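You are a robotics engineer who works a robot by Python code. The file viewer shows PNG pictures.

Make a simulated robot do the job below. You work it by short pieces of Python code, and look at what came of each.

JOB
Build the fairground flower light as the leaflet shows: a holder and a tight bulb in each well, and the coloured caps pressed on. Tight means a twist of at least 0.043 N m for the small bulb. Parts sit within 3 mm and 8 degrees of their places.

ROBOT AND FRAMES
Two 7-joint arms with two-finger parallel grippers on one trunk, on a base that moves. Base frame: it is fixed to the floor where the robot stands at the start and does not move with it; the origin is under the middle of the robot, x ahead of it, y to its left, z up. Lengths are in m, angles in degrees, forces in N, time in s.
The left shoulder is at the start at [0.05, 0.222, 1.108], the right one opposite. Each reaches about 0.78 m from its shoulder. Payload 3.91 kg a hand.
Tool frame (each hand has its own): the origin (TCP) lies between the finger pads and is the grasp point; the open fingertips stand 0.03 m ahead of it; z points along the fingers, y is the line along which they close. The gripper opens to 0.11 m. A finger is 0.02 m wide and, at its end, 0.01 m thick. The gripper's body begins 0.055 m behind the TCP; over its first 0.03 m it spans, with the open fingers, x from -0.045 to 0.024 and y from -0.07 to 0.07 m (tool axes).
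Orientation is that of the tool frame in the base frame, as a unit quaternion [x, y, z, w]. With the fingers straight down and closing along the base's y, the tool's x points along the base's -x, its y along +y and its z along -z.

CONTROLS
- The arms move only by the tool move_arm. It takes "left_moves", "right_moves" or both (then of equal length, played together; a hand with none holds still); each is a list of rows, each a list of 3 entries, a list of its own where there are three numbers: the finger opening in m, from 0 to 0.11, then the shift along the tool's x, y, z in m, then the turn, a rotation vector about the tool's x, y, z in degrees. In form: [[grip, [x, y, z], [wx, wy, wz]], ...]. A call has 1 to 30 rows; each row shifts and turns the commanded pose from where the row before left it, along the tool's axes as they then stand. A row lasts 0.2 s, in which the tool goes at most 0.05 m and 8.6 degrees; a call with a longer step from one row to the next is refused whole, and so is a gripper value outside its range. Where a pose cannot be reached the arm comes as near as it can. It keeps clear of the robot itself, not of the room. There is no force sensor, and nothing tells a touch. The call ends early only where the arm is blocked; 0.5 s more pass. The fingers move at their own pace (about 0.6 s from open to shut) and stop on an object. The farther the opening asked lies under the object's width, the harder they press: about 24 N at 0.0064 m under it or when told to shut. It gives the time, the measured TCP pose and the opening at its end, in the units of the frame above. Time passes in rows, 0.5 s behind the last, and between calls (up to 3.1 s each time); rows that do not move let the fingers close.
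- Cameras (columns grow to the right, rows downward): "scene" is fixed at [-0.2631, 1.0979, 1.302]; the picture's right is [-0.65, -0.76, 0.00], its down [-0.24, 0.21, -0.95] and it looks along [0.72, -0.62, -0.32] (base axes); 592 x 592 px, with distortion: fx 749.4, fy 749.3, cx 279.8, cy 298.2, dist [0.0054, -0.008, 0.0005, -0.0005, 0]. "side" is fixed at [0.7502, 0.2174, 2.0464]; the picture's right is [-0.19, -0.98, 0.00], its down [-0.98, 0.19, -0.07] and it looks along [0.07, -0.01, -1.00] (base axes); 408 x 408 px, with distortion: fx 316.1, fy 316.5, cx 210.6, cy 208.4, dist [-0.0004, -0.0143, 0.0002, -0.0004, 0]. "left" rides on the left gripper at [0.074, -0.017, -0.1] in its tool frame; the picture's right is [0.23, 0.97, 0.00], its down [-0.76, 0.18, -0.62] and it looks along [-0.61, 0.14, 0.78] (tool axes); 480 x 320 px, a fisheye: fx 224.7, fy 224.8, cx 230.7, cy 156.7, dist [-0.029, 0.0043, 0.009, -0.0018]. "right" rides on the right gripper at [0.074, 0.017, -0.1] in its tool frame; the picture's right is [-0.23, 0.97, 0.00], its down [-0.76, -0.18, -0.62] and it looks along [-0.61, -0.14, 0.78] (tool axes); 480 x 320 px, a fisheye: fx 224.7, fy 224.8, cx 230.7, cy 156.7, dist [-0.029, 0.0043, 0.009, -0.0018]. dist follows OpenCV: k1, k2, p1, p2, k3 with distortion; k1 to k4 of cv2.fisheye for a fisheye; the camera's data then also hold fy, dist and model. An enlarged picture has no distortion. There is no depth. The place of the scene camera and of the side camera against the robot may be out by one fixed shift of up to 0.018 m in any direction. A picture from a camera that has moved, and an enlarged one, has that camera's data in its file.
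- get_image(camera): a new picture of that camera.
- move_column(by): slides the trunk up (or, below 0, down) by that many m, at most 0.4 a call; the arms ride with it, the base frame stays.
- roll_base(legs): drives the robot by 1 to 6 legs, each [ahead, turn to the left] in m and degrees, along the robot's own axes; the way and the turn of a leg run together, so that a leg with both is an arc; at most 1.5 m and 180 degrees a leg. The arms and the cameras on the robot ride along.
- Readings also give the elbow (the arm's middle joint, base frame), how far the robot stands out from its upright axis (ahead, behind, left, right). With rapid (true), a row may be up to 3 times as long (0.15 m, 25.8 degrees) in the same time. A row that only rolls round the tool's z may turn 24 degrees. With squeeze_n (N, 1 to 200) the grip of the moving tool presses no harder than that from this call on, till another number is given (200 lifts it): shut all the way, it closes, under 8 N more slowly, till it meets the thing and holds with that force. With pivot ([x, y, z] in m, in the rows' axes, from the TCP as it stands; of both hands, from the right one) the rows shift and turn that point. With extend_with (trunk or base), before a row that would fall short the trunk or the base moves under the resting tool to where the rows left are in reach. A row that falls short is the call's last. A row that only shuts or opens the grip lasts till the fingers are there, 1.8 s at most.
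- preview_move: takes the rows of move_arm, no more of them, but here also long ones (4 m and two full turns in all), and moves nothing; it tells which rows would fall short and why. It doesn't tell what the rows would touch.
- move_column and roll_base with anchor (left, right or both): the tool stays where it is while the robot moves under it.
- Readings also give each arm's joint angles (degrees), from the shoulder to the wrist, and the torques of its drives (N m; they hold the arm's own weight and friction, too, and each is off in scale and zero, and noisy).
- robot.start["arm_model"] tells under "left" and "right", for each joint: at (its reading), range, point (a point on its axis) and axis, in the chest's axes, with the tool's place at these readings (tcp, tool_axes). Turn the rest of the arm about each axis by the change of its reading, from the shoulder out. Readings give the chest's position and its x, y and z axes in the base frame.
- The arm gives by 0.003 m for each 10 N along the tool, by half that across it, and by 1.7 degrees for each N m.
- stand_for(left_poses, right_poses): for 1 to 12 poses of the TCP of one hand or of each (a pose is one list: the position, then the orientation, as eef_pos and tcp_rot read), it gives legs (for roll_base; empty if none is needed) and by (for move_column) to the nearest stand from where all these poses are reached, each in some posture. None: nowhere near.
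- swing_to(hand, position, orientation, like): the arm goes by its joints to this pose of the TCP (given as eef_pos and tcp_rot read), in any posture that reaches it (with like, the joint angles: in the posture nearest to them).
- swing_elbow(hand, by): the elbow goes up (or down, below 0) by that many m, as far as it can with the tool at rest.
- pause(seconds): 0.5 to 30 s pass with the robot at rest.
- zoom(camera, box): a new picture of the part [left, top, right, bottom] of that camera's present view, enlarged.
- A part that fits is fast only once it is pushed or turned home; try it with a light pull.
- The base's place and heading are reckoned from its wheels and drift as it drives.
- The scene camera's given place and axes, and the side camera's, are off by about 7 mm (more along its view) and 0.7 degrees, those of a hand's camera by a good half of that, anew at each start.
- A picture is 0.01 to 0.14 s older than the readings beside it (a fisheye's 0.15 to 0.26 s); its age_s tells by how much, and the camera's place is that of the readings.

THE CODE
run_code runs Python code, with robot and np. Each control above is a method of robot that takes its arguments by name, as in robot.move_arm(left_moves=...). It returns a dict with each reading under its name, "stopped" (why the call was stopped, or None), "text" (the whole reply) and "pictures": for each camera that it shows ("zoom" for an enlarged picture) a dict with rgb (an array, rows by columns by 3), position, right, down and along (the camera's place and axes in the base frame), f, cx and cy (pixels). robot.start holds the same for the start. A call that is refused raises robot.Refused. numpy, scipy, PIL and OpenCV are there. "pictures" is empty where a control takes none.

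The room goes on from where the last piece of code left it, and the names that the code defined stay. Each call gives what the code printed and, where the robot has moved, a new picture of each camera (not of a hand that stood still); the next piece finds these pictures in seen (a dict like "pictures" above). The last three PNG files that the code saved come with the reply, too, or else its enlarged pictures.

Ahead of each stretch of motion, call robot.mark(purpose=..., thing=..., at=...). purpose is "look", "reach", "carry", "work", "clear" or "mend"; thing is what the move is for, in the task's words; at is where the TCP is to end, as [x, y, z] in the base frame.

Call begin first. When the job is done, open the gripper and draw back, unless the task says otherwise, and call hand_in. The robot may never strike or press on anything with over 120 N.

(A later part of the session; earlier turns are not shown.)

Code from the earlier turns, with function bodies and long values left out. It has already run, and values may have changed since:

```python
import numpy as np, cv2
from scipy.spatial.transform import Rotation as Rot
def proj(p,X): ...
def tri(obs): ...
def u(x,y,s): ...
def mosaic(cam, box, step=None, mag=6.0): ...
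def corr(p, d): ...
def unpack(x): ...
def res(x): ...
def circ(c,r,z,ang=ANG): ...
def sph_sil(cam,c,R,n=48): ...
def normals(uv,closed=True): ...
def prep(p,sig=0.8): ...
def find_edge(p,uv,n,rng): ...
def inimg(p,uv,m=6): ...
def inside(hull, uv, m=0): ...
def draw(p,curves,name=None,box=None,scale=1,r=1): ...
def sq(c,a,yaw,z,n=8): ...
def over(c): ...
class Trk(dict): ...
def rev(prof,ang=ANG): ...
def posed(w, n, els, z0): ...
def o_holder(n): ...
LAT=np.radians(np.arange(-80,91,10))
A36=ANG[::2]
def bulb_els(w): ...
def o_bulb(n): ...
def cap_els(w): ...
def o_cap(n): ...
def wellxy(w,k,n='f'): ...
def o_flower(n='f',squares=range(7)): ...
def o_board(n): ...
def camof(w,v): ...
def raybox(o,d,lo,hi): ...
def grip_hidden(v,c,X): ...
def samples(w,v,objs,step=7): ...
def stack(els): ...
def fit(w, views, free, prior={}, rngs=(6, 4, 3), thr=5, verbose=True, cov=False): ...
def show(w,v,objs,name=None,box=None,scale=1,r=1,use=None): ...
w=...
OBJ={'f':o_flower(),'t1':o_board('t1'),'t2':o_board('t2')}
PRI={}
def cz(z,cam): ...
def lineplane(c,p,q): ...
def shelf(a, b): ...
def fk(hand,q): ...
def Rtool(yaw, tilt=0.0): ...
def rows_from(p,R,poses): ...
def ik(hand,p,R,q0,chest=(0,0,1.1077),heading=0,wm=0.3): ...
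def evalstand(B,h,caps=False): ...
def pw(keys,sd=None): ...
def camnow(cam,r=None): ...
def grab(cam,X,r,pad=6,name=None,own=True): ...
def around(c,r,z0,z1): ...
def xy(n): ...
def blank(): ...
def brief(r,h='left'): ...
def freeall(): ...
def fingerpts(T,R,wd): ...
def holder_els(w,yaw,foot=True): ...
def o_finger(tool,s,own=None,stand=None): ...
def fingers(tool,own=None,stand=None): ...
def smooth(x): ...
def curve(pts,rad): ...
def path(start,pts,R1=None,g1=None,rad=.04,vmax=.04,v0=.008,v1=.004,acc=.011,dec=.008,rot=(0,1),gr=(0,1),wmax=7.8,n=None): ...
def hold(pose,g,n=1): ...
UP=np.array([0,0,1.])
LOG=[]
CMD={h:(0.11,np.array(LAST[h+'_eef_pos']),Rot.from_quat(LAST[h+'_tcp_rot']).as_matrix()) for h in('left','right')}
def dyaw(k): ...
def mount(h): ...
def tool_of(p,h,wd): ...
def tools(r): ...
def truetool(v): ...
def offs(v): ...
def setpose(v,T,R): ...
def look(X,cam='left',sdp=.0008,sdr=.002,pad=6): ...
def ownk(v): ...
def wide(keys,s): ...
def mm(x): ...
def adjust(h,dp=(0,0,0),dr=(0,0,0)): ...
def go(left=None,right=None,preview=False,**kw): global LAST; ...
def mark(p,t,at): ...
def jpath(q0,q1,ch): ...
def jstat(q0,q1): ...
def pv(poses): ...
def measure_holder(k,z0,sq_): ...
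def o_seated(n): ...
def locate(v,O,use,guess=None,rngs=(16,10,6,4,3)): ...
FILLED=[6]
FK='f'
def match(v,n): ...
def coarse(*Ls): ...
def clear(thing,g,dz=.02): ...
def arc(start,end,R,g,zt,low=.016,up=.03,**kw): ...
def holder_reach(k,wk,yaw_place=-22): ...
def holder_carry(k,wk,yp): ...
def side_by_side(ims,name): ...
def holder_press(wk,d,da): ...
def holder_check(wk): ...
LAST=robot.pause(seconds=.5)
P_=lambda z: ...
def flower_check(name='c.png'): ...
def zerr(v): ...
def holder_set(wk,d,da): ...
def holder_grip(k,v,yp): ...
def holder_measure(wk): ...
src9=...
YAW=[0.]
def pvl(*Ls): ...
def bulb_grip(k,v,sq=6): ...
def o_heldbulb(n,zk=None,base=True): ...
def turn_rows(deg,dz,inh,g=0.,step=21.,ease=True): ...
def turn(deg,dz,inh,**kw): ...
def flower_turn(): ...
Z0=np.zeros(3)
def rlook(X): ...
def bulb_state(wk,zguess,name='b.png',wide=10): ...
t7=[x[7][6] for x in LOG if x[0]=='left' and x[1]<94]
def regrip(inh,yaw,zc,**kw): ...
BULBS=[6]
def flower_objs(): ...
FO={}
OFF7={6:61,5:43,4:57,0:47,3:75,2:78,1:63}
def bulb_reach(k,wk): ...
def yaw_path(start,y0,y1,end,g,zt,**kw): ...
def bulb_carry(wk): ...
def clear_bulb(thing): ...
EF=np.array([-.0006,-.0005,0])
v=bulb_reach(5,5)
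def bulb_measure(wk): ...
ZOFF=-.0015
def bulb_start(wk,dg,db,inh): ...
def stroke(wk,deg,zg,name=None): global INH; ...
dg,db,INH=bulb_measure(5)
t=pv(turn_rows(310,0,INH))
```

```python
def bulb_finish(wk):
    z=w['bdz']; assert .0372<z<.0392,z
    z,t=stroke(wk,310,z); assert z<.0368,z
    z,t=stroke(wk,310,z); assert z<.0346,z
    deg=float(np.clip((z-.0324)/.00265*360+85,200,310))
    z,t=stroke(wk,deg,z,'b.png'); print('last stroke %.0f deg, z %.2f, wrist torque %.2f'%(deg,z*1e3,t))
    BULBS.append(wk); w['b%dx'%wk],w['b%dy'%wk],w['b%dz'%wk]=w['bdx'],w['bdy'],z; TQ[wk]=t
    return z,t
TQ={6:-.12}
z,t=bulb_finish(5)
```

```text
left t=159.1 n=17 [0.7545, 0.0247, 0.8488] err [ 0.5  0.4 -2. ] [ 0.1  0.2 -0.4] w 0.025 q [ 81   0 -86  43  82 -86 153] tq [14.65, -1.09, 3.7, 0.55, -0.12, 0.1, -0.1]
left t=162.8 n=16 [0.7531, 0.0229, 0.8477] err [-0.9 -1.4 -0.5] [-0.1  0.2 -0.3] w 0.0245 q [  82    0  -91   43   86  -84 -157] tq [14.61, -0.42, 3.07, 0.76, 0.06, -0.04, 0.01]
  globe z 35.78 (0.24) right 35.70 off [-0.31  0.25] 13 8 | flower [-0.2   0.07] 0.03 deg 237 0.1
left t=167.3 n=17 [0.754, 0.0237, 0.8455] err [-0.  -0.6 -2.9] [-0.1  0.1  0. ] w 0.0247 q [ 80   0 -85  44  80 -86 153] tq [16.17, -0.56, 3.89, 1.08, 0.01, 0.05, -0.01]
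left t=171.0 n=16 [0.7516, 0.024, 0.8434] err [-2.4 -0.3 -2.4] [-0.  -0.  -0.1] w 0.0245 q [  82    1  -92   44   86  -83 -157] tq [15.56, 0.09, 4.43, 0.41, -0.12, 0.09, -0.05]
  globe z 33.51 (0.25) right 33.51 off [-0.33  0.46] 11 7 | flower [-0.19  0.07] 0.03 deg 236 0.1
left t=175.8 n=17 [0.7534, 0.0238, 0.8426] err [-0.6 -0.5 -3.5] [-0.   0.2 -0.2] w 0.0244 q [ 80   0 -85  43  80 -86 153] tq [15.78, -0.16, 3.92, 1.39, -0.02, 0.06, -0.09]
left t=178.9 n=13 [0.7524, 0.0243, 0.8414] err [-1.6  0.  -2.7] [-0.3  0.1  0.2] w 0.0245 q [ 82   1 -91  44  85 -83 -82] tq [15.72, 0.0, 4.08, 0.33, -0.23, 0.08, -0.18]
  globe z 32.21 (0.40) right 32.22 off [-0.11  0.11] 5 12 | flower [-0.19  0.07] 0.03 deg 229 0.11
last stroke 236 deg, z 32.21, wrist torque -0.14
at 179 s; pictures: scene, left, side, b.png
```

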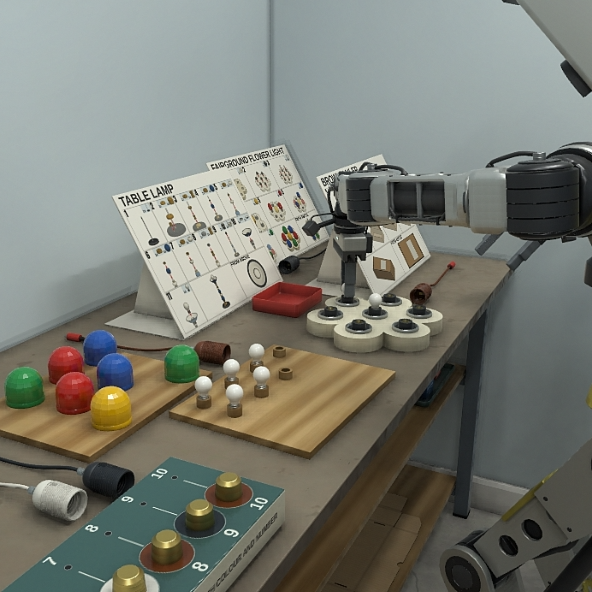

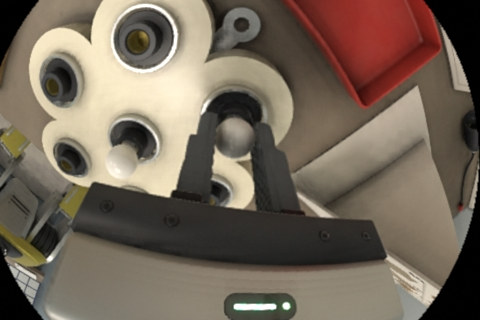

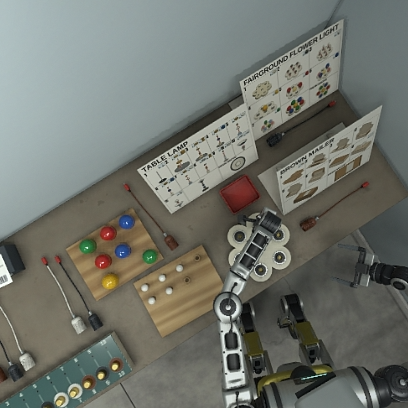

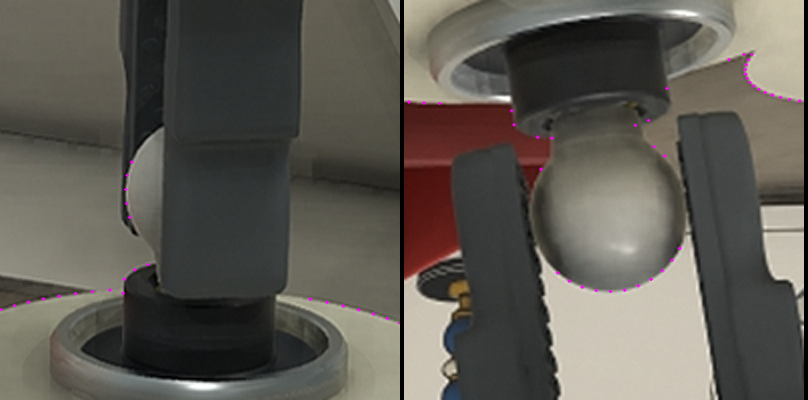

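```python
ZOFF=-.0022
def bulb_cycle(k,wk,prev):
    global INH
    clear_bulb(prev)
    v=bulb_reach(k,wk); bulb_grip(k,v,12); bulb_carry(wk); dg,db,INH=bulb_measure(wk)
    t=pv(turn_rows(310,0,INH)); assert t.startswith('every'),t
    assert bulb_start(wk,dg,db,INH),'flower'
    return bulb_finish(wk)
z,t=bulb_cycle(4,4,'second bulb')
```

```text
left t=180.4 n=4 [0.7541, 0.0232, 0.871] err [ 0.1 -1.1 -3.1] [ 0.1  0.2 -0.3] w 0.0397 q [ 84   1 -89  45  85 -87 -62] tq [15.57, -0.58, 4.1, 0.39, -0.01, -0.03, -0.1]
left t=184.2 n=17 [0.6436, 0.3558, 0.8547] err [-0.5 -1.  -4. ] [-0.1  0.1 -0.4] w 0.0397 q [ 79  63 -87  93  85 -83  29] tq [10.68, 1.6, 6.13, 0.71, -0.01, 0.09, -0.11]
located left130: n 226 med 0.21 px, tool-cmd [-0.68  0.58 -3.43] [-0.    0.09 -0.33]
B4 (52, 0.1185835599899292)
bulb shift [0.02 0.01]
left t=186.0 n=5 [0.645, 0.3568, 0.8257] err [ 0.3  0.5 -4. ] [-0.1  0.2  0. ] w 0.0246 q [ 75  62 -88  91  83 -79  30] tq [11.0, 2.05, 6.08, 0.56, 0.02, -0.02, -0.07]
left t=190.1 n=19 [0.6978, -0.0435, 0.865] err [-0.7  0.9 -4. ] [-0.2 -0.2 -0.2] w 0.0245 q [ 83  -2 -89  57  83 -87 155] tq [15.21, -0.75, 4.87, 0.87, -0.1, 0.14, -0.04]
located left131: n 270 med 0.24 px, tool-cmd [-1.71 -0.7   2.3 ] [-0.09 -0.06 -0.1 ]
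bore moved [-0.01  0.07] (42, 0.46962311025708914)
globe-bore [-1.44  1.06] base-bore [-1.63  1.36] in hand [-1.39  0.22 20.19] zR zS [ 1.98 -3.66] [(30, 0.45), (6, 1.32), (22, 0.36)]
left t=191.1 n=4 [0.6984, -0.0449, 0.8494] err [-1.6  0.7 -1.8] [-0.2 -0.3 -0.2] w 0.0245 q [ 81  -3 -89  55  82 -86 154] tq [12.59, -1.4, 3.73, 0.39, -0.19, 0.42, -0.04]
left t=194.7 n=16 [0.6981, -0.0444, 0.8462] err [-2.8  0.5 -3.1] [ 0.3  0.2 -0.4] w 0.0245 q [  83   -4  -94   54   87  -84 -156] tq [14.36, 0.44, 4.14, -0.12, -0.51, 0.44, -0.11]
  globe z 38.57 (0.26) right 38.57 off [0.22 0.19] 11 0 | flower [-0.21  0.08] 0.03 deg 229 0.11
left t=199.6 n=17 [0.6981, -0.0443, 0.8478] err [-1.5 -0.  -4.1] [-0.1  0.1 -0.2] w 0.0248 q [ 81  -3 -90  54  82 -86 154] tq [14.7, -0.73, 4.97, 0.88, -0.01, 0.04, -0.04]
left t=203.2 n=16 [0.6981, -0.044, 0.8467] err [-1.5  0.3 -2.6] [-0.   0.3 -0.3] w 0.0248 q [  83   -3  -94   54   87  -83 -156] tq [14.61, -0.79, 4.9, -0.23, -0.12, -0.18, 0.0]
  globe z 36.00 (0.28) right 36.00 off [0.01 0.01] 7 0 | flower [-0.21  0.09] 0.03 deg 233 0.1
left t=208.1 n=17 [0.6981, -0.0444, 0.8464] err [-1.5 -0.1 -2.9] [-0.1  0.2 -0.2] w 0.0248 q [ 82  -3 -91  54  84 -85 154] tq [14.89, -0.93, 4.72, 0.42, 0.0, 0.02, -0.03]
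left t=211.8 n=16 [0.6982, -0.0452, 0.8449] err [-1.4 -0.9 -1.9] [-0.1  0.   0. ] w 0.0247 q [  83   -3  -94   54   86  -83 -156] tq [13.38, -0.21, 4.2, 0.61, 0.02, 0.03, -0.11]
  globe z 35.24 (0.33) right 35.24 off [0.11 0.09] 8 0 | flower [-0.21  0.09] 0.04 deg 233 0.1
Traceback (most recent call last):
  File "code74", line 10, in <module>
    z,t=bulb_cycle(4,4,'second bulb')
        ~~~~~~~~~~^^^^^^^^^^^^^^^^^^^
  File "code74", line 9, in bulb_cycle
    return bulb_finish(wk)
  File "code73", line 5, in bulb_finish
    z,t=stroke(wk,310,z); assert z<.0346,z
                                 ^^^^^^^
AssertionError: 0.03524325244424643
at 212 s; pictures: scene, left, side, a.png, b.png
```

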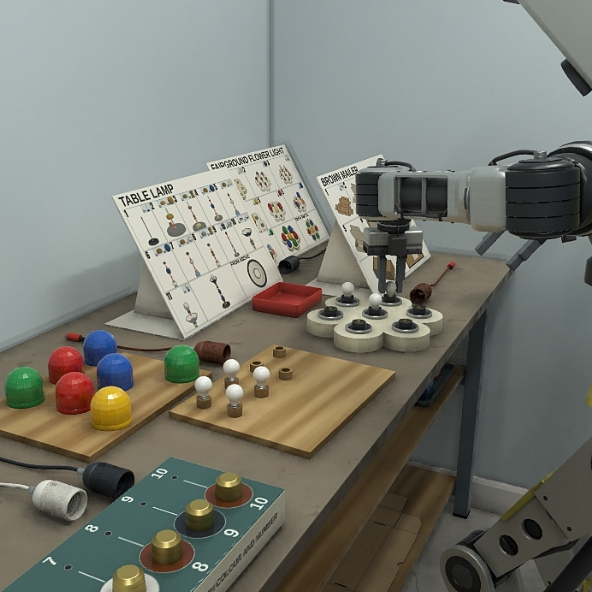

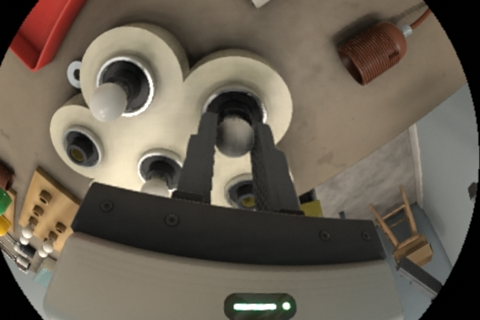

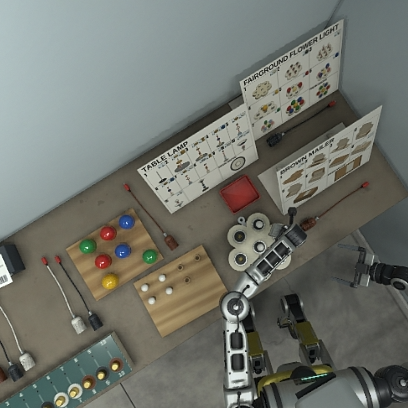

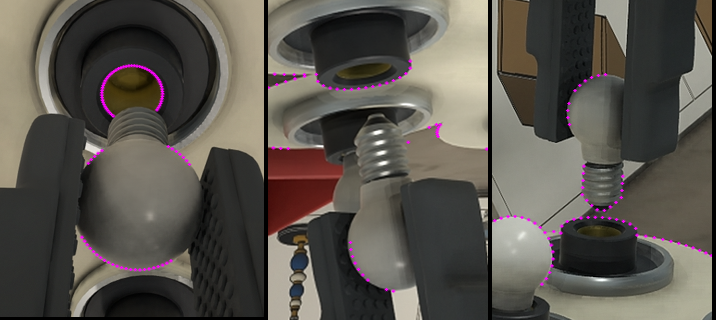

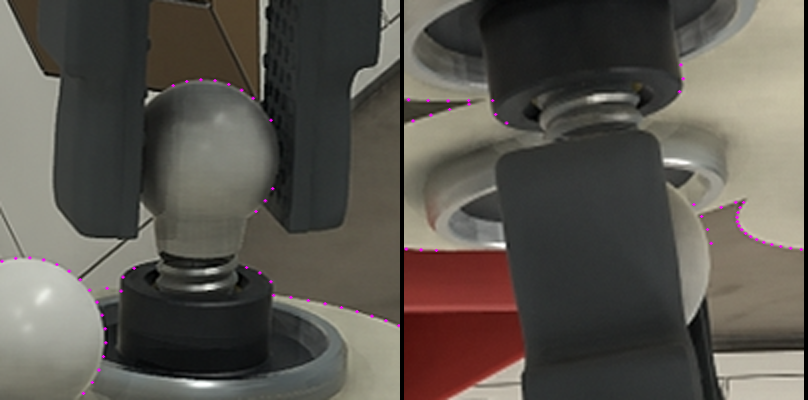

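```python
bulb_state(4,.0345,name='b.png',wide=12)
q=xy('h4'); vS=grab('scene',around(q,.03,.79,.85),LAST); vR=rlook(around(q,.04,.79,.85)); O=flower_objs(); fit(w,[(vR,O,['f'])],ownk(vR),PRI,rngs=(8,5,3))
ims=[]
for vv in(vS,vR):
    c=camof(w,vv); uv=proj(c,np.r_[q,.815])[0]
    cv=[(proj(c,circ(q,w['rh'],w['zf']+.0161)[::2]),(255,0,255))]+[(proj(c,sph_sil(c,np.r_[q,w['zf']+z],.013,36)),col) for z,col in((.0336,(0,255,0)),(.0352,(255,0,0)))]
    ims.append(draw(vv,cv,None,[uv[0]-100,uv[1]-120,uv[0]+100,uv[1]+120],3,1.2))
side_by_side(ims,'a.png')
```

```text
globe z 35.23 (0.32) right 35.23 off [0.21 0.17] 10 0 | flower [-0.21  0.09] 0.03 deg 227 0.1
[('right143', 114, 0.1)]
at 212 s; pictures: b.png, a.png
```

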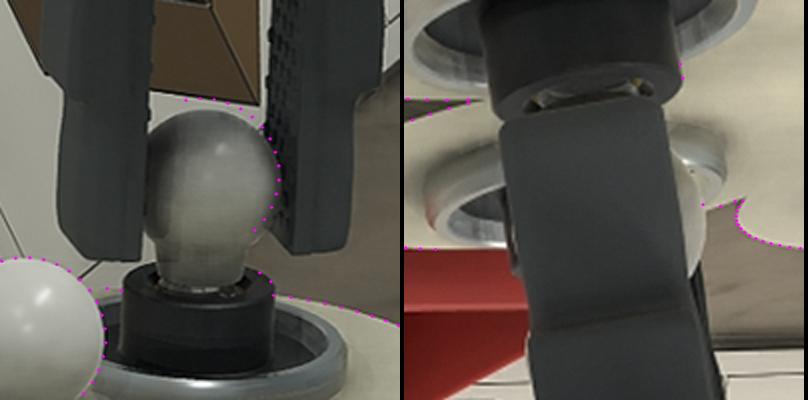

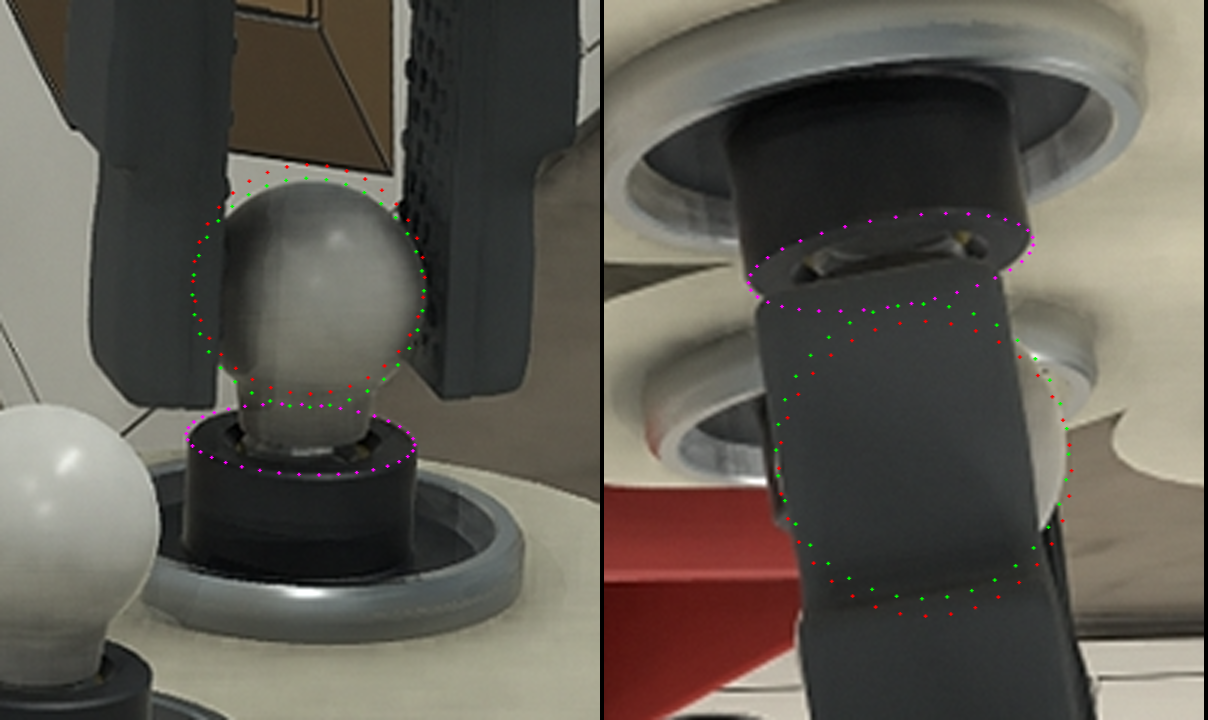

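```python
for x in LOG[-14:]: pass
adjust('left',(-.0009,0,-.0033)); ZOFF=0.; EF=np.array([0.,-.0003,0])
_bs=bulb_state
def bulb_state(wk,zguess,name='b.png',wide=4): return _bs(wk,zguess,name,wide)
src9b=src9[src9.index('def bulb_grip'):src9.index('def bulb_carry')].replace("w['zb']+.023","w['zb']+.0215").replace("np.array([-.0004,0.0002,0])*.4","0")
exec(src9b)
def bulb_carry(wk):
    yplace=153-OFF7[wk]; tg=np.r_[xy('h%d'%wk)-EF[:2],.867]
    L=yaw_path(CMD['left'],YAW[0],yplace,tg,0,.910,up=.05,low=.018,rot=(.07,.92),v0=.005,acc=.008)
    assert len(L)<=30,len(L)
    t=pv(L); assert t.startswith('every'),t
    mark('carry','bulb to its holder',tg-UP*.018); r=go(L); YAW[0]=yplace
def last_stroke(wk,z):
    deg=float(np.clip((z-.0324)/.00265*360+90,235,310))
    z,t=stroke(wk,deg,z,'b.png'); print('last stroke %.0f deg, z %.2f, wrist torque %.2f'%(deg,z*1e3,t))
    BULBS.append(wk); w['b%dx'%wk],w['b%dy'%wk],w['b%dz'%wk]=w['bdx'],w['bdy'],z; TQ[wk]=t
    return z,t
def bulb_finish(wk):
    z=w['bdz']; assert .0372<z<.0392,z
    z,t=stroke(wk,310,z); assert z<.0368,z
    z,t=stroke(wk,310,z); assert z<.0346,z
    return last_stroke(wk,z)
z,t=last_stroke(4,.0335)
```

```text
left t=216.7 n=17 [0.6973, -0.0444, 0.8455] err [-1.4 -0.1  0.9] [-0.   0.3 -0.2] w 0.0247 q [ 81  -3 -90  54  82 -85 154] tq [14.93, -0.88, 4.72, 0.83, -0.02, 0.02, -0.03]
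left t=219.7 n=13 [0.6978, -0.0446, 0.8425] err [-0.9 -0.3 -0.1] [-0.1 -0.1  0.2] w 0.025 q [ 82  -3 -93  54  85 -83 -85] tq [13.93, -1.24, 4.81, 0.94, 0.32, -0.5, -0.17]
  globe z 31.58 (0.50) right 31.58 off [-0.37 -0.2 ] 4 3 | flower [-0.21  0.09] 0.03 deg 225 0.1
last stroke 239 deg, z 31.58, wrist torque -0.13
at 220 s; pictures: scene, left, side, b.png
```

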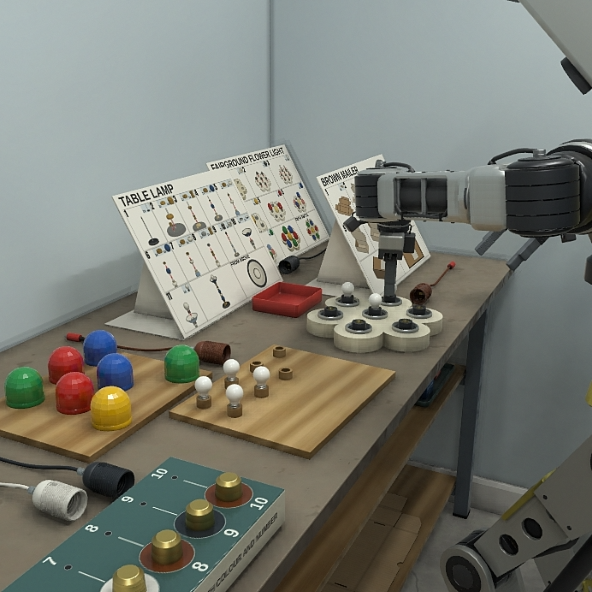

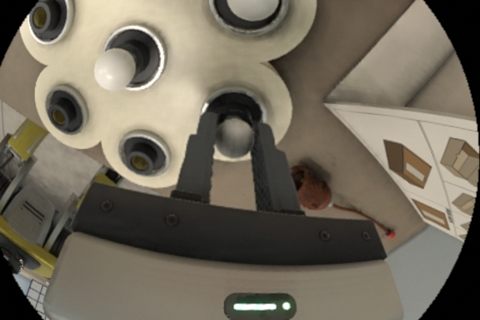

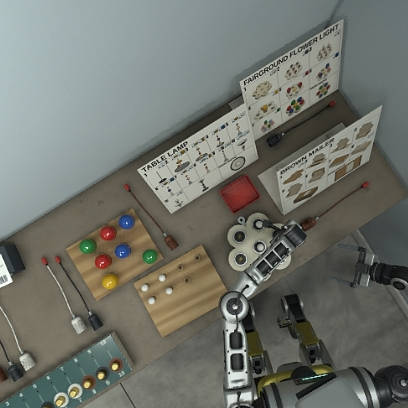

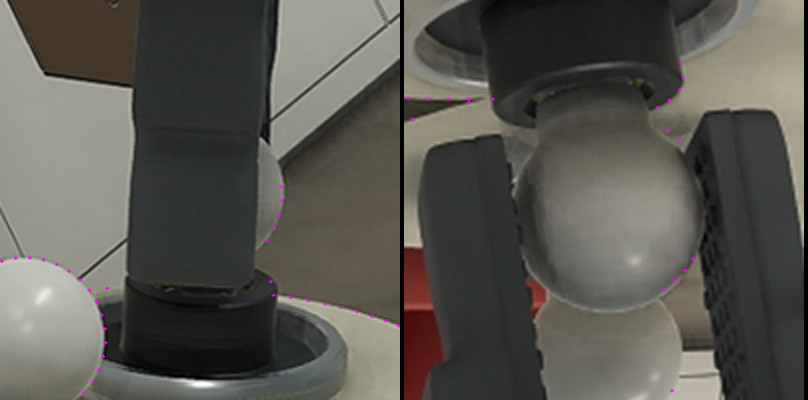

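```python
w['b4z']=.0324
z,t=bulb_cycle(3,0,'third bulb')
```

```text
left t=221.1 n=4 [0.6988, -0.0448, 0.8711] err [ 0.1 -0.5 -1.5] [-0.  -0.2  0.2] w 0.04 q [ 86  -2 -92  56  87 -86 -64] tq [14.98, -1.12, 5.08, 0.07, -0.02, -0.08, -0.04]
left t=225.5 n=20 [0.5668, 0.4119, 0.8577] err [-0.1  0.8 -1. ] [ 0.2 -0.  -0.2] w 0.04 q [ 80  81 -90 106  85 -80  22] tq [7.37, 2.05, 5.84, 0.77, -0.09, 0.03, -0.01]
located left146: n 220 med 0.23 px, tool-cmd [-0.54  0.33  1.34] [ 0.17 -0.03 -0.14]
B3 (54, 0.17671804875135422)
bulb shift [0.01 0.03]
left t=227.3 n=5 [0.5673, 0.4108, 0.8274] err [ 0.  -0.2 -0.8] [ 0.2 -0.  -0.2] w 0.0245 q [ 76  80 -92 104  83 -76  22] tq [7.81, 2.32, 5.8, 0.39, 0.03, -0.02, -0.05]
left t=231.6 n=20 [0.7192, 0.1044, 0.8658] err [-0.5 -0.9 -1.2] [-0.1  0.1 -0.3] w 0.0249 q [ 86  21 -92  72  88 -85 156] tq [14.65, 0.5, 5.8, 0.68, -0.1, 0.15, 0.03]
located left147: n 76 med 1.16 px, tool-cmd [-0.99  0.25  0.66] [-0.13  0.28  0.11]
Traceback (most recent call last):
  File "code77", line 3, in <module>
    z,t=bulb_cycle(3,0,'third bulb')
        ~~~~~~~~~~^^^^^^^^^^^^^^^^^^
  File "code74", line 6, in bulb_cycle
    v=bulb_reach(k,wk); bulb_grip(k,v,12); bulb_carry(wk); dg,db,INH=bulb_measure(wk)
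                                                                     ~~~~~~~~~~~~^^^^
  File "code72", line 7, in bulb_measure
    locate(v,OL,list(O),EF+[0,0,.001]); m=match(v,'f'); assert m[0]>50 and m[1]<.6,('flower',m)
                                                               ^^^^^^^^^^^^^^^^^^^
AssertionError: ('flower', (22, 0.9930719491094351))
at 232 s; pictures: scene, left, side, a.png
```

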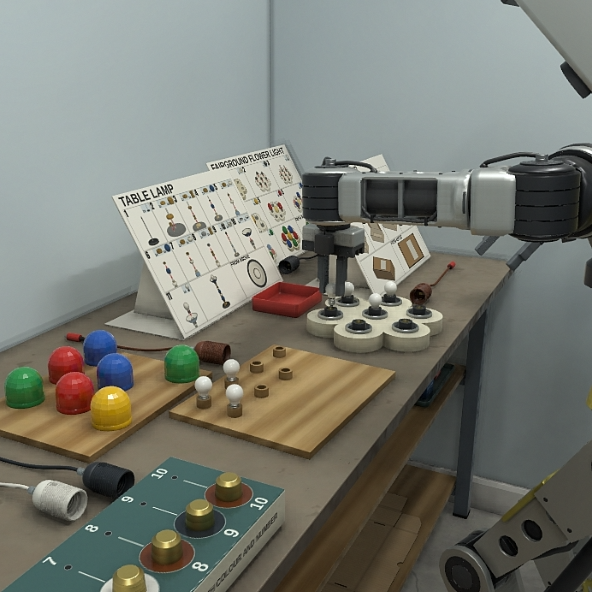

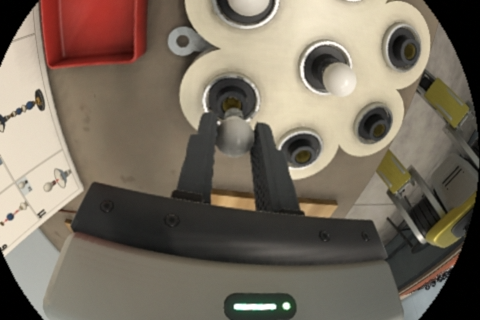

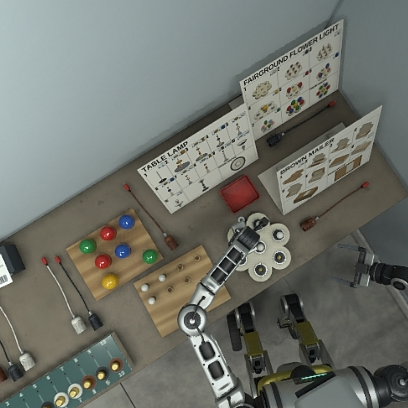

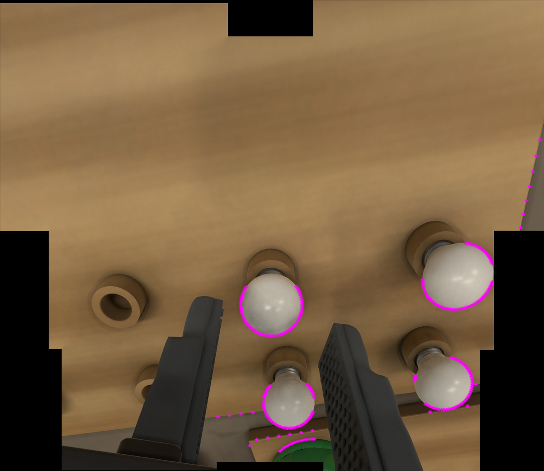

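```python
print(flower_turn())
q=xy('h0'); O=flower_objs(); v=look(np.vstack([around(q,.06,w['zf'],w['zf']+.05),around(xy(FK),.125,w['zf'],w['zf'])]),sdp=.005,sdr=.02)
print(camnow('left')['age_s'])
show(w,v,O,'a.png',scale=.45)
for g0 in([0,0,.005],[0,0,.009]):
    for j in range(6): w[v['own']+str(j)]=0.
    locate(v,O,None,g0,rngs=(30,20,12,6,4,3))
show(w,v,O,'b.png',scale=.45)
```

```text
(np.float64(0.059114304431862316), array([-0.07,  0.03]), (224, 0.14778069406747818))
0.244
located left151: n 344 med 0.36 px, tool-cmd [-1.91  0.03  3.17] [-0.14 -0.01 -0.36]
located left151: n 355 med 0.37 px, tool-cmd [-1.94 -0.02  3.3 ] [-0.14 -0.06 -0.38]
at 232 s; pictures: a.png, b.png
```

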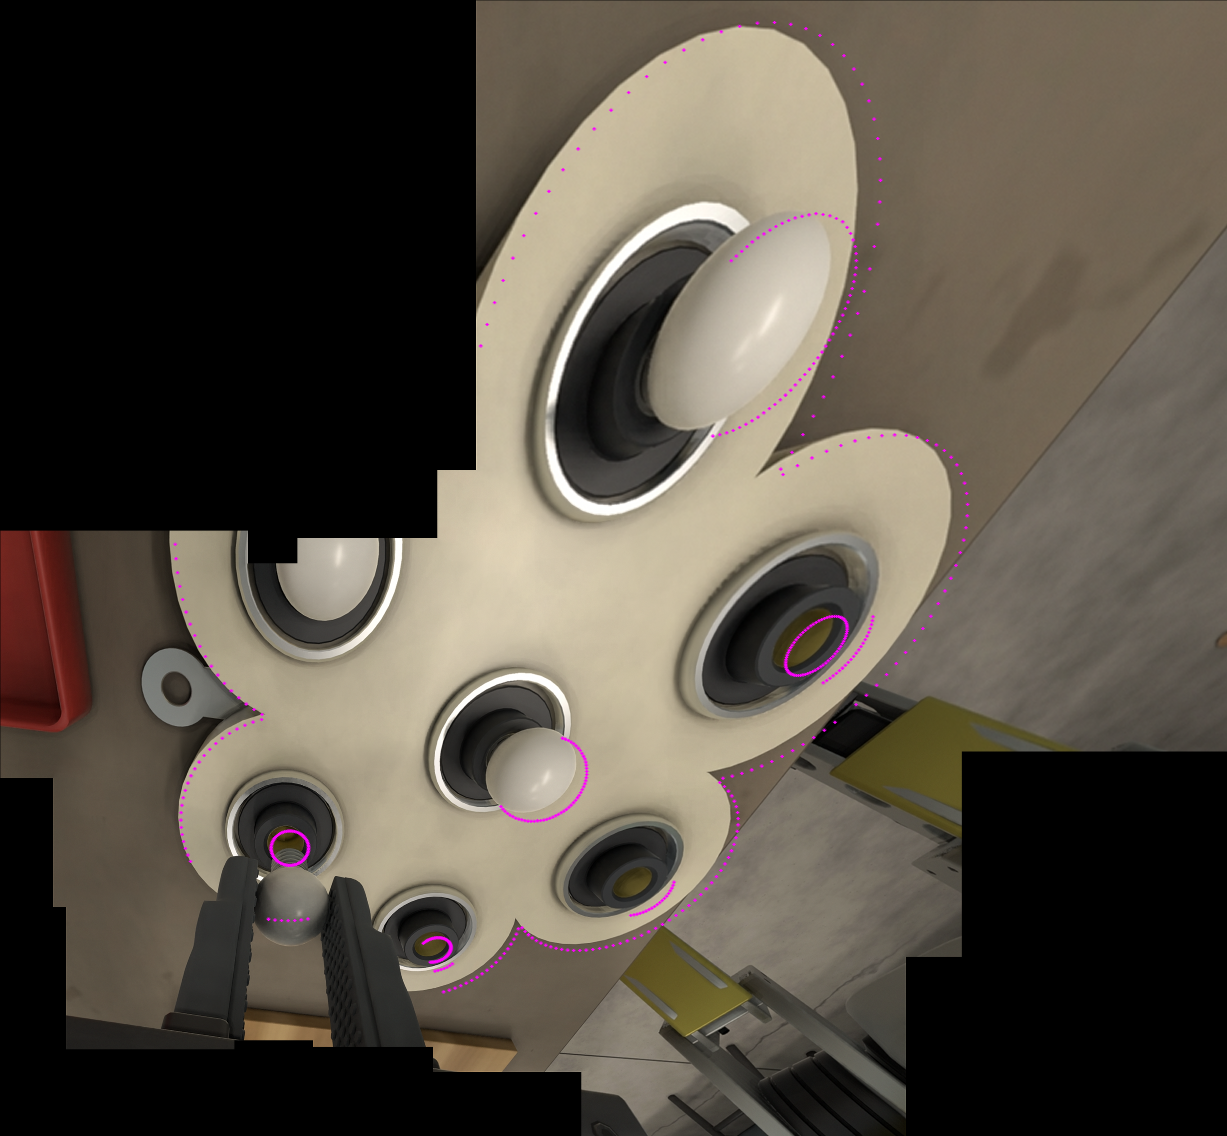

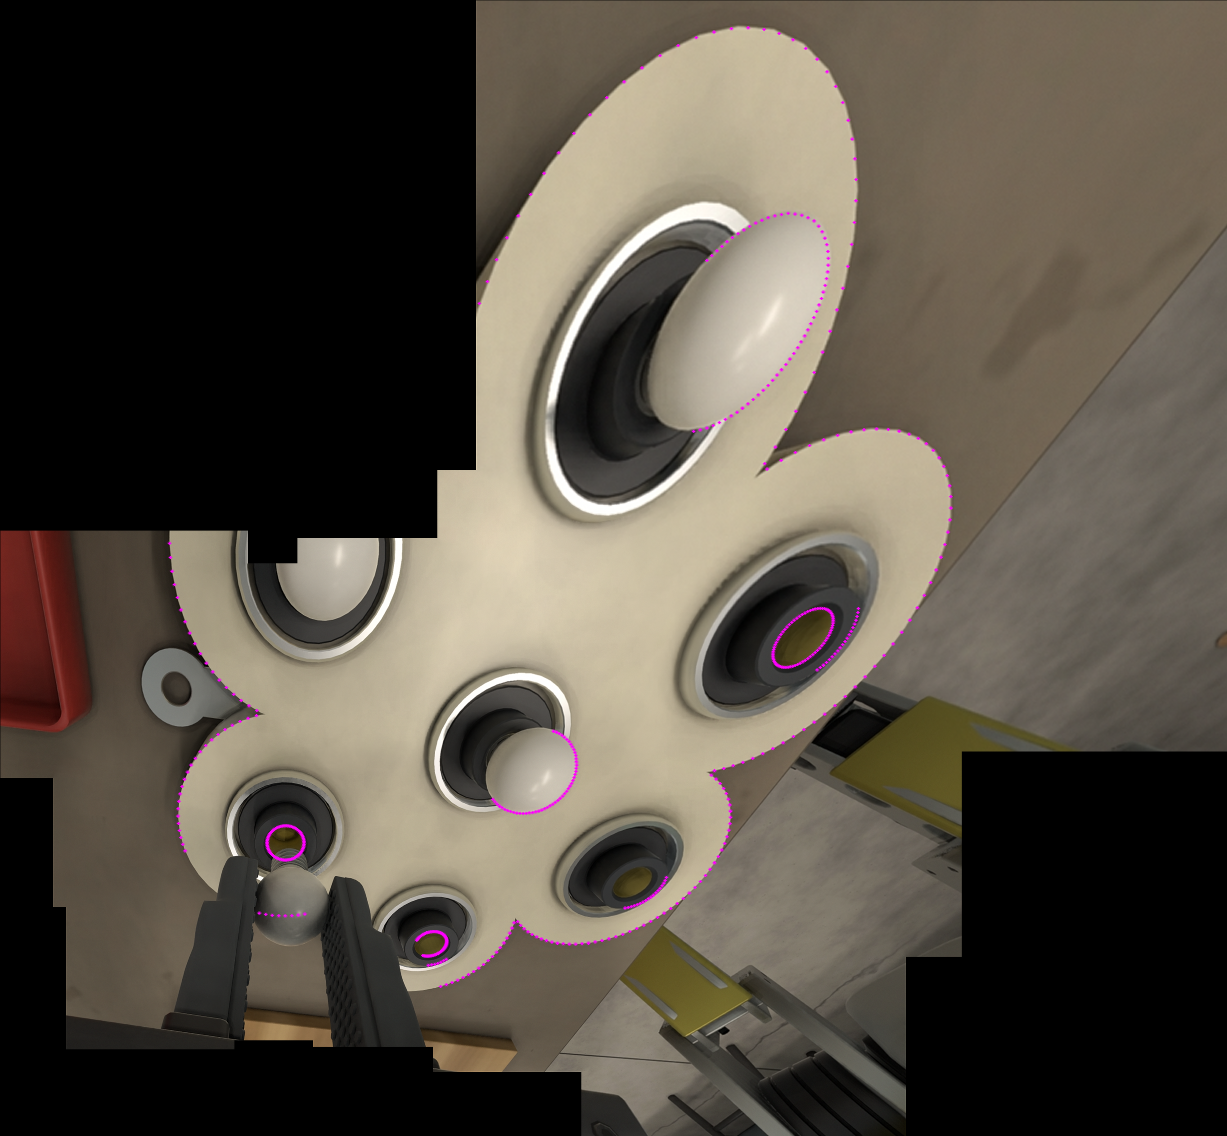

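```python
_loc=locate
def locate(v,O,use,guess=None,rngs=(30,20,12,6,4,3)): return _loc(v,O,use,guess,rngs)
def bulb_carry(wk):
    yplace=153-OFF7[wk]; tg=np.r_[xy('h%d'%wk)-EF[:2],.867]
    L=yaw_path(CMD['left'],YAW[0],yplace,tg,0,.910,up=.05,low=.018,rot=(.07,.9),v0=.005,acc=.008,v1=.0015,dec=.005); L+=L[-1:]
    assert len(L)<=30,len(L)
    t=pv(L); assert t.startswith('every'),t
    mark('carry','bulb to its holder',tg-UP*.018); r=go(L); YAW[0]=yplace
LAST=robot.pause(seconds=.5)
dg,db,INH=bulb_measure(0); ZOFF=-.0008
t=pv(turn_rows(310,0,INH)); assert t.startswith('every'),t
assert bulb_start(0,dg,db,INH)
z,t=bulb_finish(0)
```

```text
located left152: n 339 med 0.37 px, tool-cmd [-1.85 -0.33 -1.49] [-0.09 -0.01 -0.34]
bore moved [-0.08  0.15] (40, 0.5646489039063454)
globe-bore [-1.86  0.03] base-bore [-1.69 -0.11] in hand [-0.25  0.02 20.9 ] zR zS [-0.08 -0.04] [(21, 0.19), (20, 0.2), (22, 0.37)]
left t=233.2 n=4 [0.721, 0.1045, 0.8512] err [-0.5 -0.9  0.7] [-0.1  0.1 -0.3] w 0.0249 q [ 84  21 -93  70  87 -84 155] tq [12.81, 0.01, 4.63, 0.58, -0.12, 0.3, -0.04]
left t=236.9 n=16 [0.7215, 0.1055, 0.8487] err [-0.1 -0.   0.1] [-0.  -0.1 -0.3] w 0.0249 q [  86   21  -96   70   89  -81 -154] tq [13.58, -0.42, 4.85, -0.12, 0.02, -0.16, -0.06]
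  globe z 37.66 (0.27) right 37.69 off [ 0.34 -0.  ] 9 4 | flower [-0.03  0.02] 0.08 deg 206 0.15
left t=241.6 n=17 [0.7204, 0.1061, 0.8495] err [-1.   0.5 -0.1] [0.1 0.1 0.2] w 0.0247 q [ 83  21 -92  70  86 -83 156] tq [15.32, 0.27, 5.49, 0.55, 0.04, 0.06, 0.0]
left t=245.2 n=16 [0.7198, 0.1051, 0.8465] err [-1.6 -0.5 -0.5] [ 0.   0.1 -0.2] w 0.0249 q [  85   21  -96   70   88  -82 -154] tq [14.37, -0.36, 4.61, 0.29, -0.15, 0.1, 0.0]
  globe z 35.35 (0.28) right 35.35 off [0.31 0.08] 7 3 | flower [-0.02  0.02] 0.08 deg 209 0.16
left t=249.8 n=17 [0.7214, 0.1054, 0.8471] err [ 0.  -0.2 -0.2] [0.1 0.2 0.1] w 0.0249 q [ 83  20 -93  69  86 -83 155] tq [15.2, 0.09, 5.51, 0.44, 0.03, 0.01, -0.08]
left t=253.4 n=16 [0.72, 0.106, 0.8442] err [-1.4  0.4 -0.5] [-0.1  0.1 -0.1] w 0.0248 q [  86   20  -97   70   89  -81 -155] tq [13.6, 0.13, 5.08, -0.05, -0.11, 0.07, -0.01]
  globe z 32.73 (0.29) right 32.73 off [0.01 0.01] 9 0 | flower [-0.02  0.02] 0.08 deg 209 0.16
left t=258.3 n=17 [0.721, 0.1062, 0.8429] err [-0.4  0.6 -1.8] [0.1 0.2 0. ] w 0.0248 q [ 82  20 -92  69  85 -83 155] tq [15.2, 0.12, 5.5, 0.45, -0.03, 0.06, -0.02]
left t=261.1 n=12 [0.7202, 0.1052, 0.842] err [-1.2 -0.4 -0.6] [0.3 0.1 0.2] w 0.025 q [ 85  20 -96  70  88 -81 -79] tq [14.88, 0.35, 5.74, 0.52, -0.14, 0.15, -0.17]
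  globe z 32.35 (0.42) right 32.41 off [0.37 0.32] 5 7 | flower [-0.02  0.02] 0.08 deg 205 0.15
last stroke 235 deg, z 32.35, wrist torque -0.13
at 261 s; pictures: scene, left, side, a.png, b.png
```

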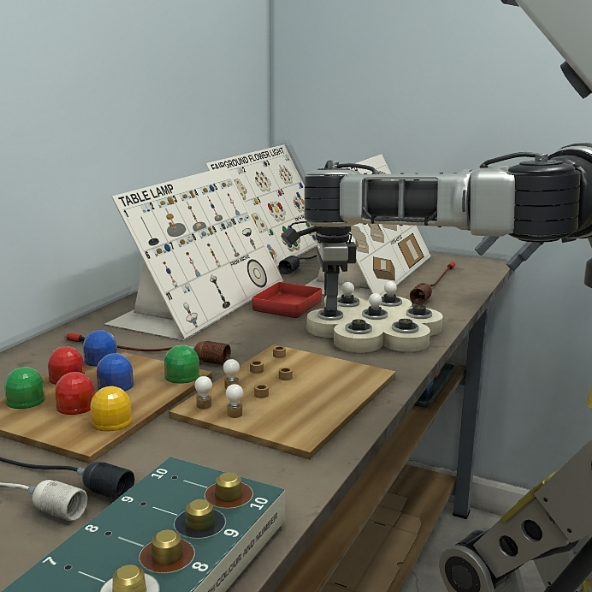

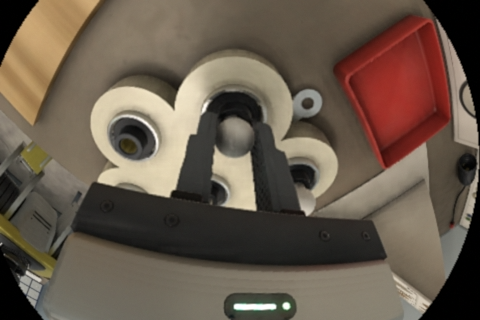

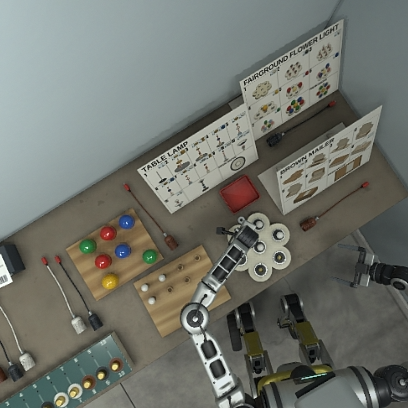

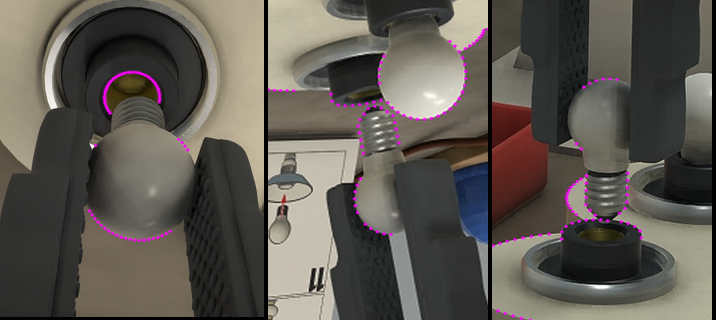

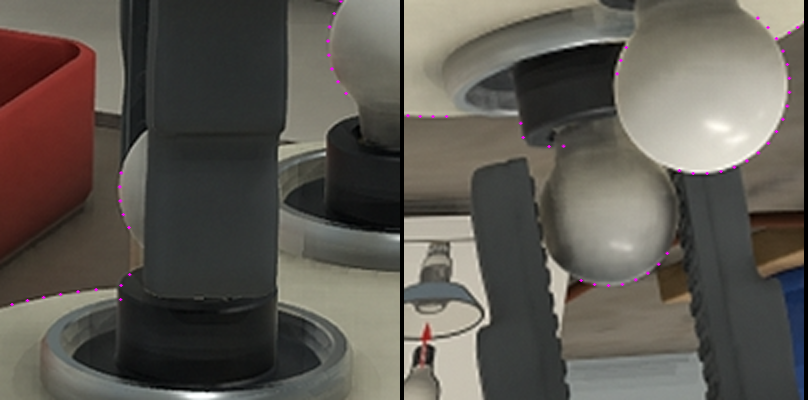

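```python
EF=np.array([-.0011,-.0003,0]); ZOFF=-.001
z,t=bulb_cycle(2,1,'fourth bulb')
```

```text
left t=262.7 n=4 [0.7207, 0.1057, 0.8715] err [-0.7  0.1 -1.1] [0.2 0.1 0.1] w 0.0398 q [ 87  21 -94  71  89 -84 -59] tq [15.24, 0.49, 5.73, 0.46, 0.0, -0.05, 0.0]
left t=266.4 n=17 [0.6192, 0.4301, 0.8571] err [-0.9  1.2 -1.6] [0.1 0.2 0.3] w 0.0398 q [ 84  73 -93  91  88 -81  14] tq [9.34, 0.73, 5.95, 0.12, -0.05, 0.09, -0.05]
located left163: n 247 med 0.17 px, tool-cmd [-1.65  0.54  3.24] [-0.03  0.19  0.24]
B2 (54, 0.11132373288273811)
bulb shift [-0.02 -0.02]
left t=268.2 n=5 [0.6204, 0.4283, 0.8279] err [-0.6 -0.3 -0.3] [0.1 0.3 0.3] w 0.0244 q [ 84  71 -99  89  88 -75  14] tq [9.64, 1.1, 6.11, 0.09, 0.02, -0.07, -0.04]
left t=272.4 n=20 [0.6337, 0.1179, 0.8649] err [-0.2 -0.3 -2.1] [-0.   0.2 -0.2] w 0.0246 q [ 87  33 -96  98  86 -83 155] tq [12.87, -0.02, 6.11, 0.48, -0.04, 0.12, -0.03]
located left164: n 268 med 0.20 px, tool-cmd [-0.53 -0.59  0.47] [ 0.19  0.13 -0.21]
bore moved [-0.02  0.2 ] (41, 0.4479873813688755)
globe-bore [0.49 0.55] base-bore [0.69 0.78] in hand [-0.97  0.06 20.81] zR zS [ 0.37 -1.31] [(23, 0.18), (21, 0.31), (17, 0.52)]
left t=273.4 n=4 [0.632, 0.1181, 0.8513] err [-1.3  0.6  0.7] [-0.   0.2 -0.2] w 0.0246 q [ 85  33 -96  98  85 -82 155] tq [11.65, -0.26, 5.7, 0.31, -0.16, 0.35, -0.08]
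left t=277.0 n=16 [0.6346, 0.1168, 0.8478] err [ 0.6 -1.1 -0.9] [-0.   0.3  0. ] w 0.0246 q [  89   32 -102   97   88  -78 -154] tq [13.41, -0.52, 5.74, 0.33, -0.05, -0.03, -0.06]
  globe z 37.97 (0.27) right 38.11 off [0.1  0.18] 9 7 | flower [-0.04  0.05] 0.09 deg 207 0.14
left t=281.8 n=17 [0.6315, 0.1182, 0.849] err [-1.8 -0.3 -1.1] [ 0.2  0.1 -0.1] w 0.0245 q [ 86  33 -97  98  85 -81 156] tq [12.98, 0.09, 6.17, 0.31, 0.02, 0.03, -0.08]
left t=285.4 n=16 [0.6329, 0.119, 0.847] err [-0.4  0.5 -0.5] [-0.1 -0.1 -0.1] w 0.0245 q [  88   32 -101   98   87  -78 -154] tq [11.6, 0.12, 5.36, 0.07, 0.02, 0.04, -0.1]
  globe z 35.48 (0.25) right 35.65 off [-0.63  0.19] 9 8 | flower [-0.04  0.05] 0.08 deg 204 0.15
left t=290.0 n=17 [0.6331, 0.119, 0.8467] err [-0.2  0.5 -0.9] [-0.2  0.3  0. ] w 0.0246 q [ 86  33 -97  98  85 -81 155] tq [12.9, 0.31, 5.97, 0.37, -0.03, 0.05, -0.09]
left t=293.6 n=16 [0.6326, 0.1197, 0.8442] err [-0.7  1.2 -0.8] [-0.1  0.  -0.1] w 0.0245 q [  90   32 -103   98   88  -77 -154] tq [11.36, -0.75, 5.19, 0.17, -0.01, 0.08, -0.09]
  globe z 33.10 (0.19) right 33.23 off [-0.39  0.22] 12 8 | flower [-0.04  0.05] 0.08 deg 207 0.15
left t=298.6 n=17 [0.6334, 0.1174, 0.8437] err [ 0.1 -1.1 -1.5] [-0.   0.3  0.3] w 0.0246 q [ 84  33 -97  97  84 -81 156] tq [12.87, 0.27, 6.06, 0.57, -0.01, 0.04, -0.06]
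left t=301.4 n=12 [0.6338, 0.1172, 0.8417] err [ 0.5 -1.3 -1.5] [ 0.3 -0.   0.3] w 0.0249 q [  88   32 -102   97   86  -77  -79] tq [12.46, 0.41, 5.91, 0.65, -0.05, 0.01, -0.17]
  globe z 32.28 (0.49) right 32.28 off [-0.12  0.03] 0 11 | flower [-0.04  0.06] 0.09 deg 200 0.16
last stroke 235 deg, z 32.28, wrist torque -0.13
at 301 s; pictures: scene, left, side, a.png, b.png
```

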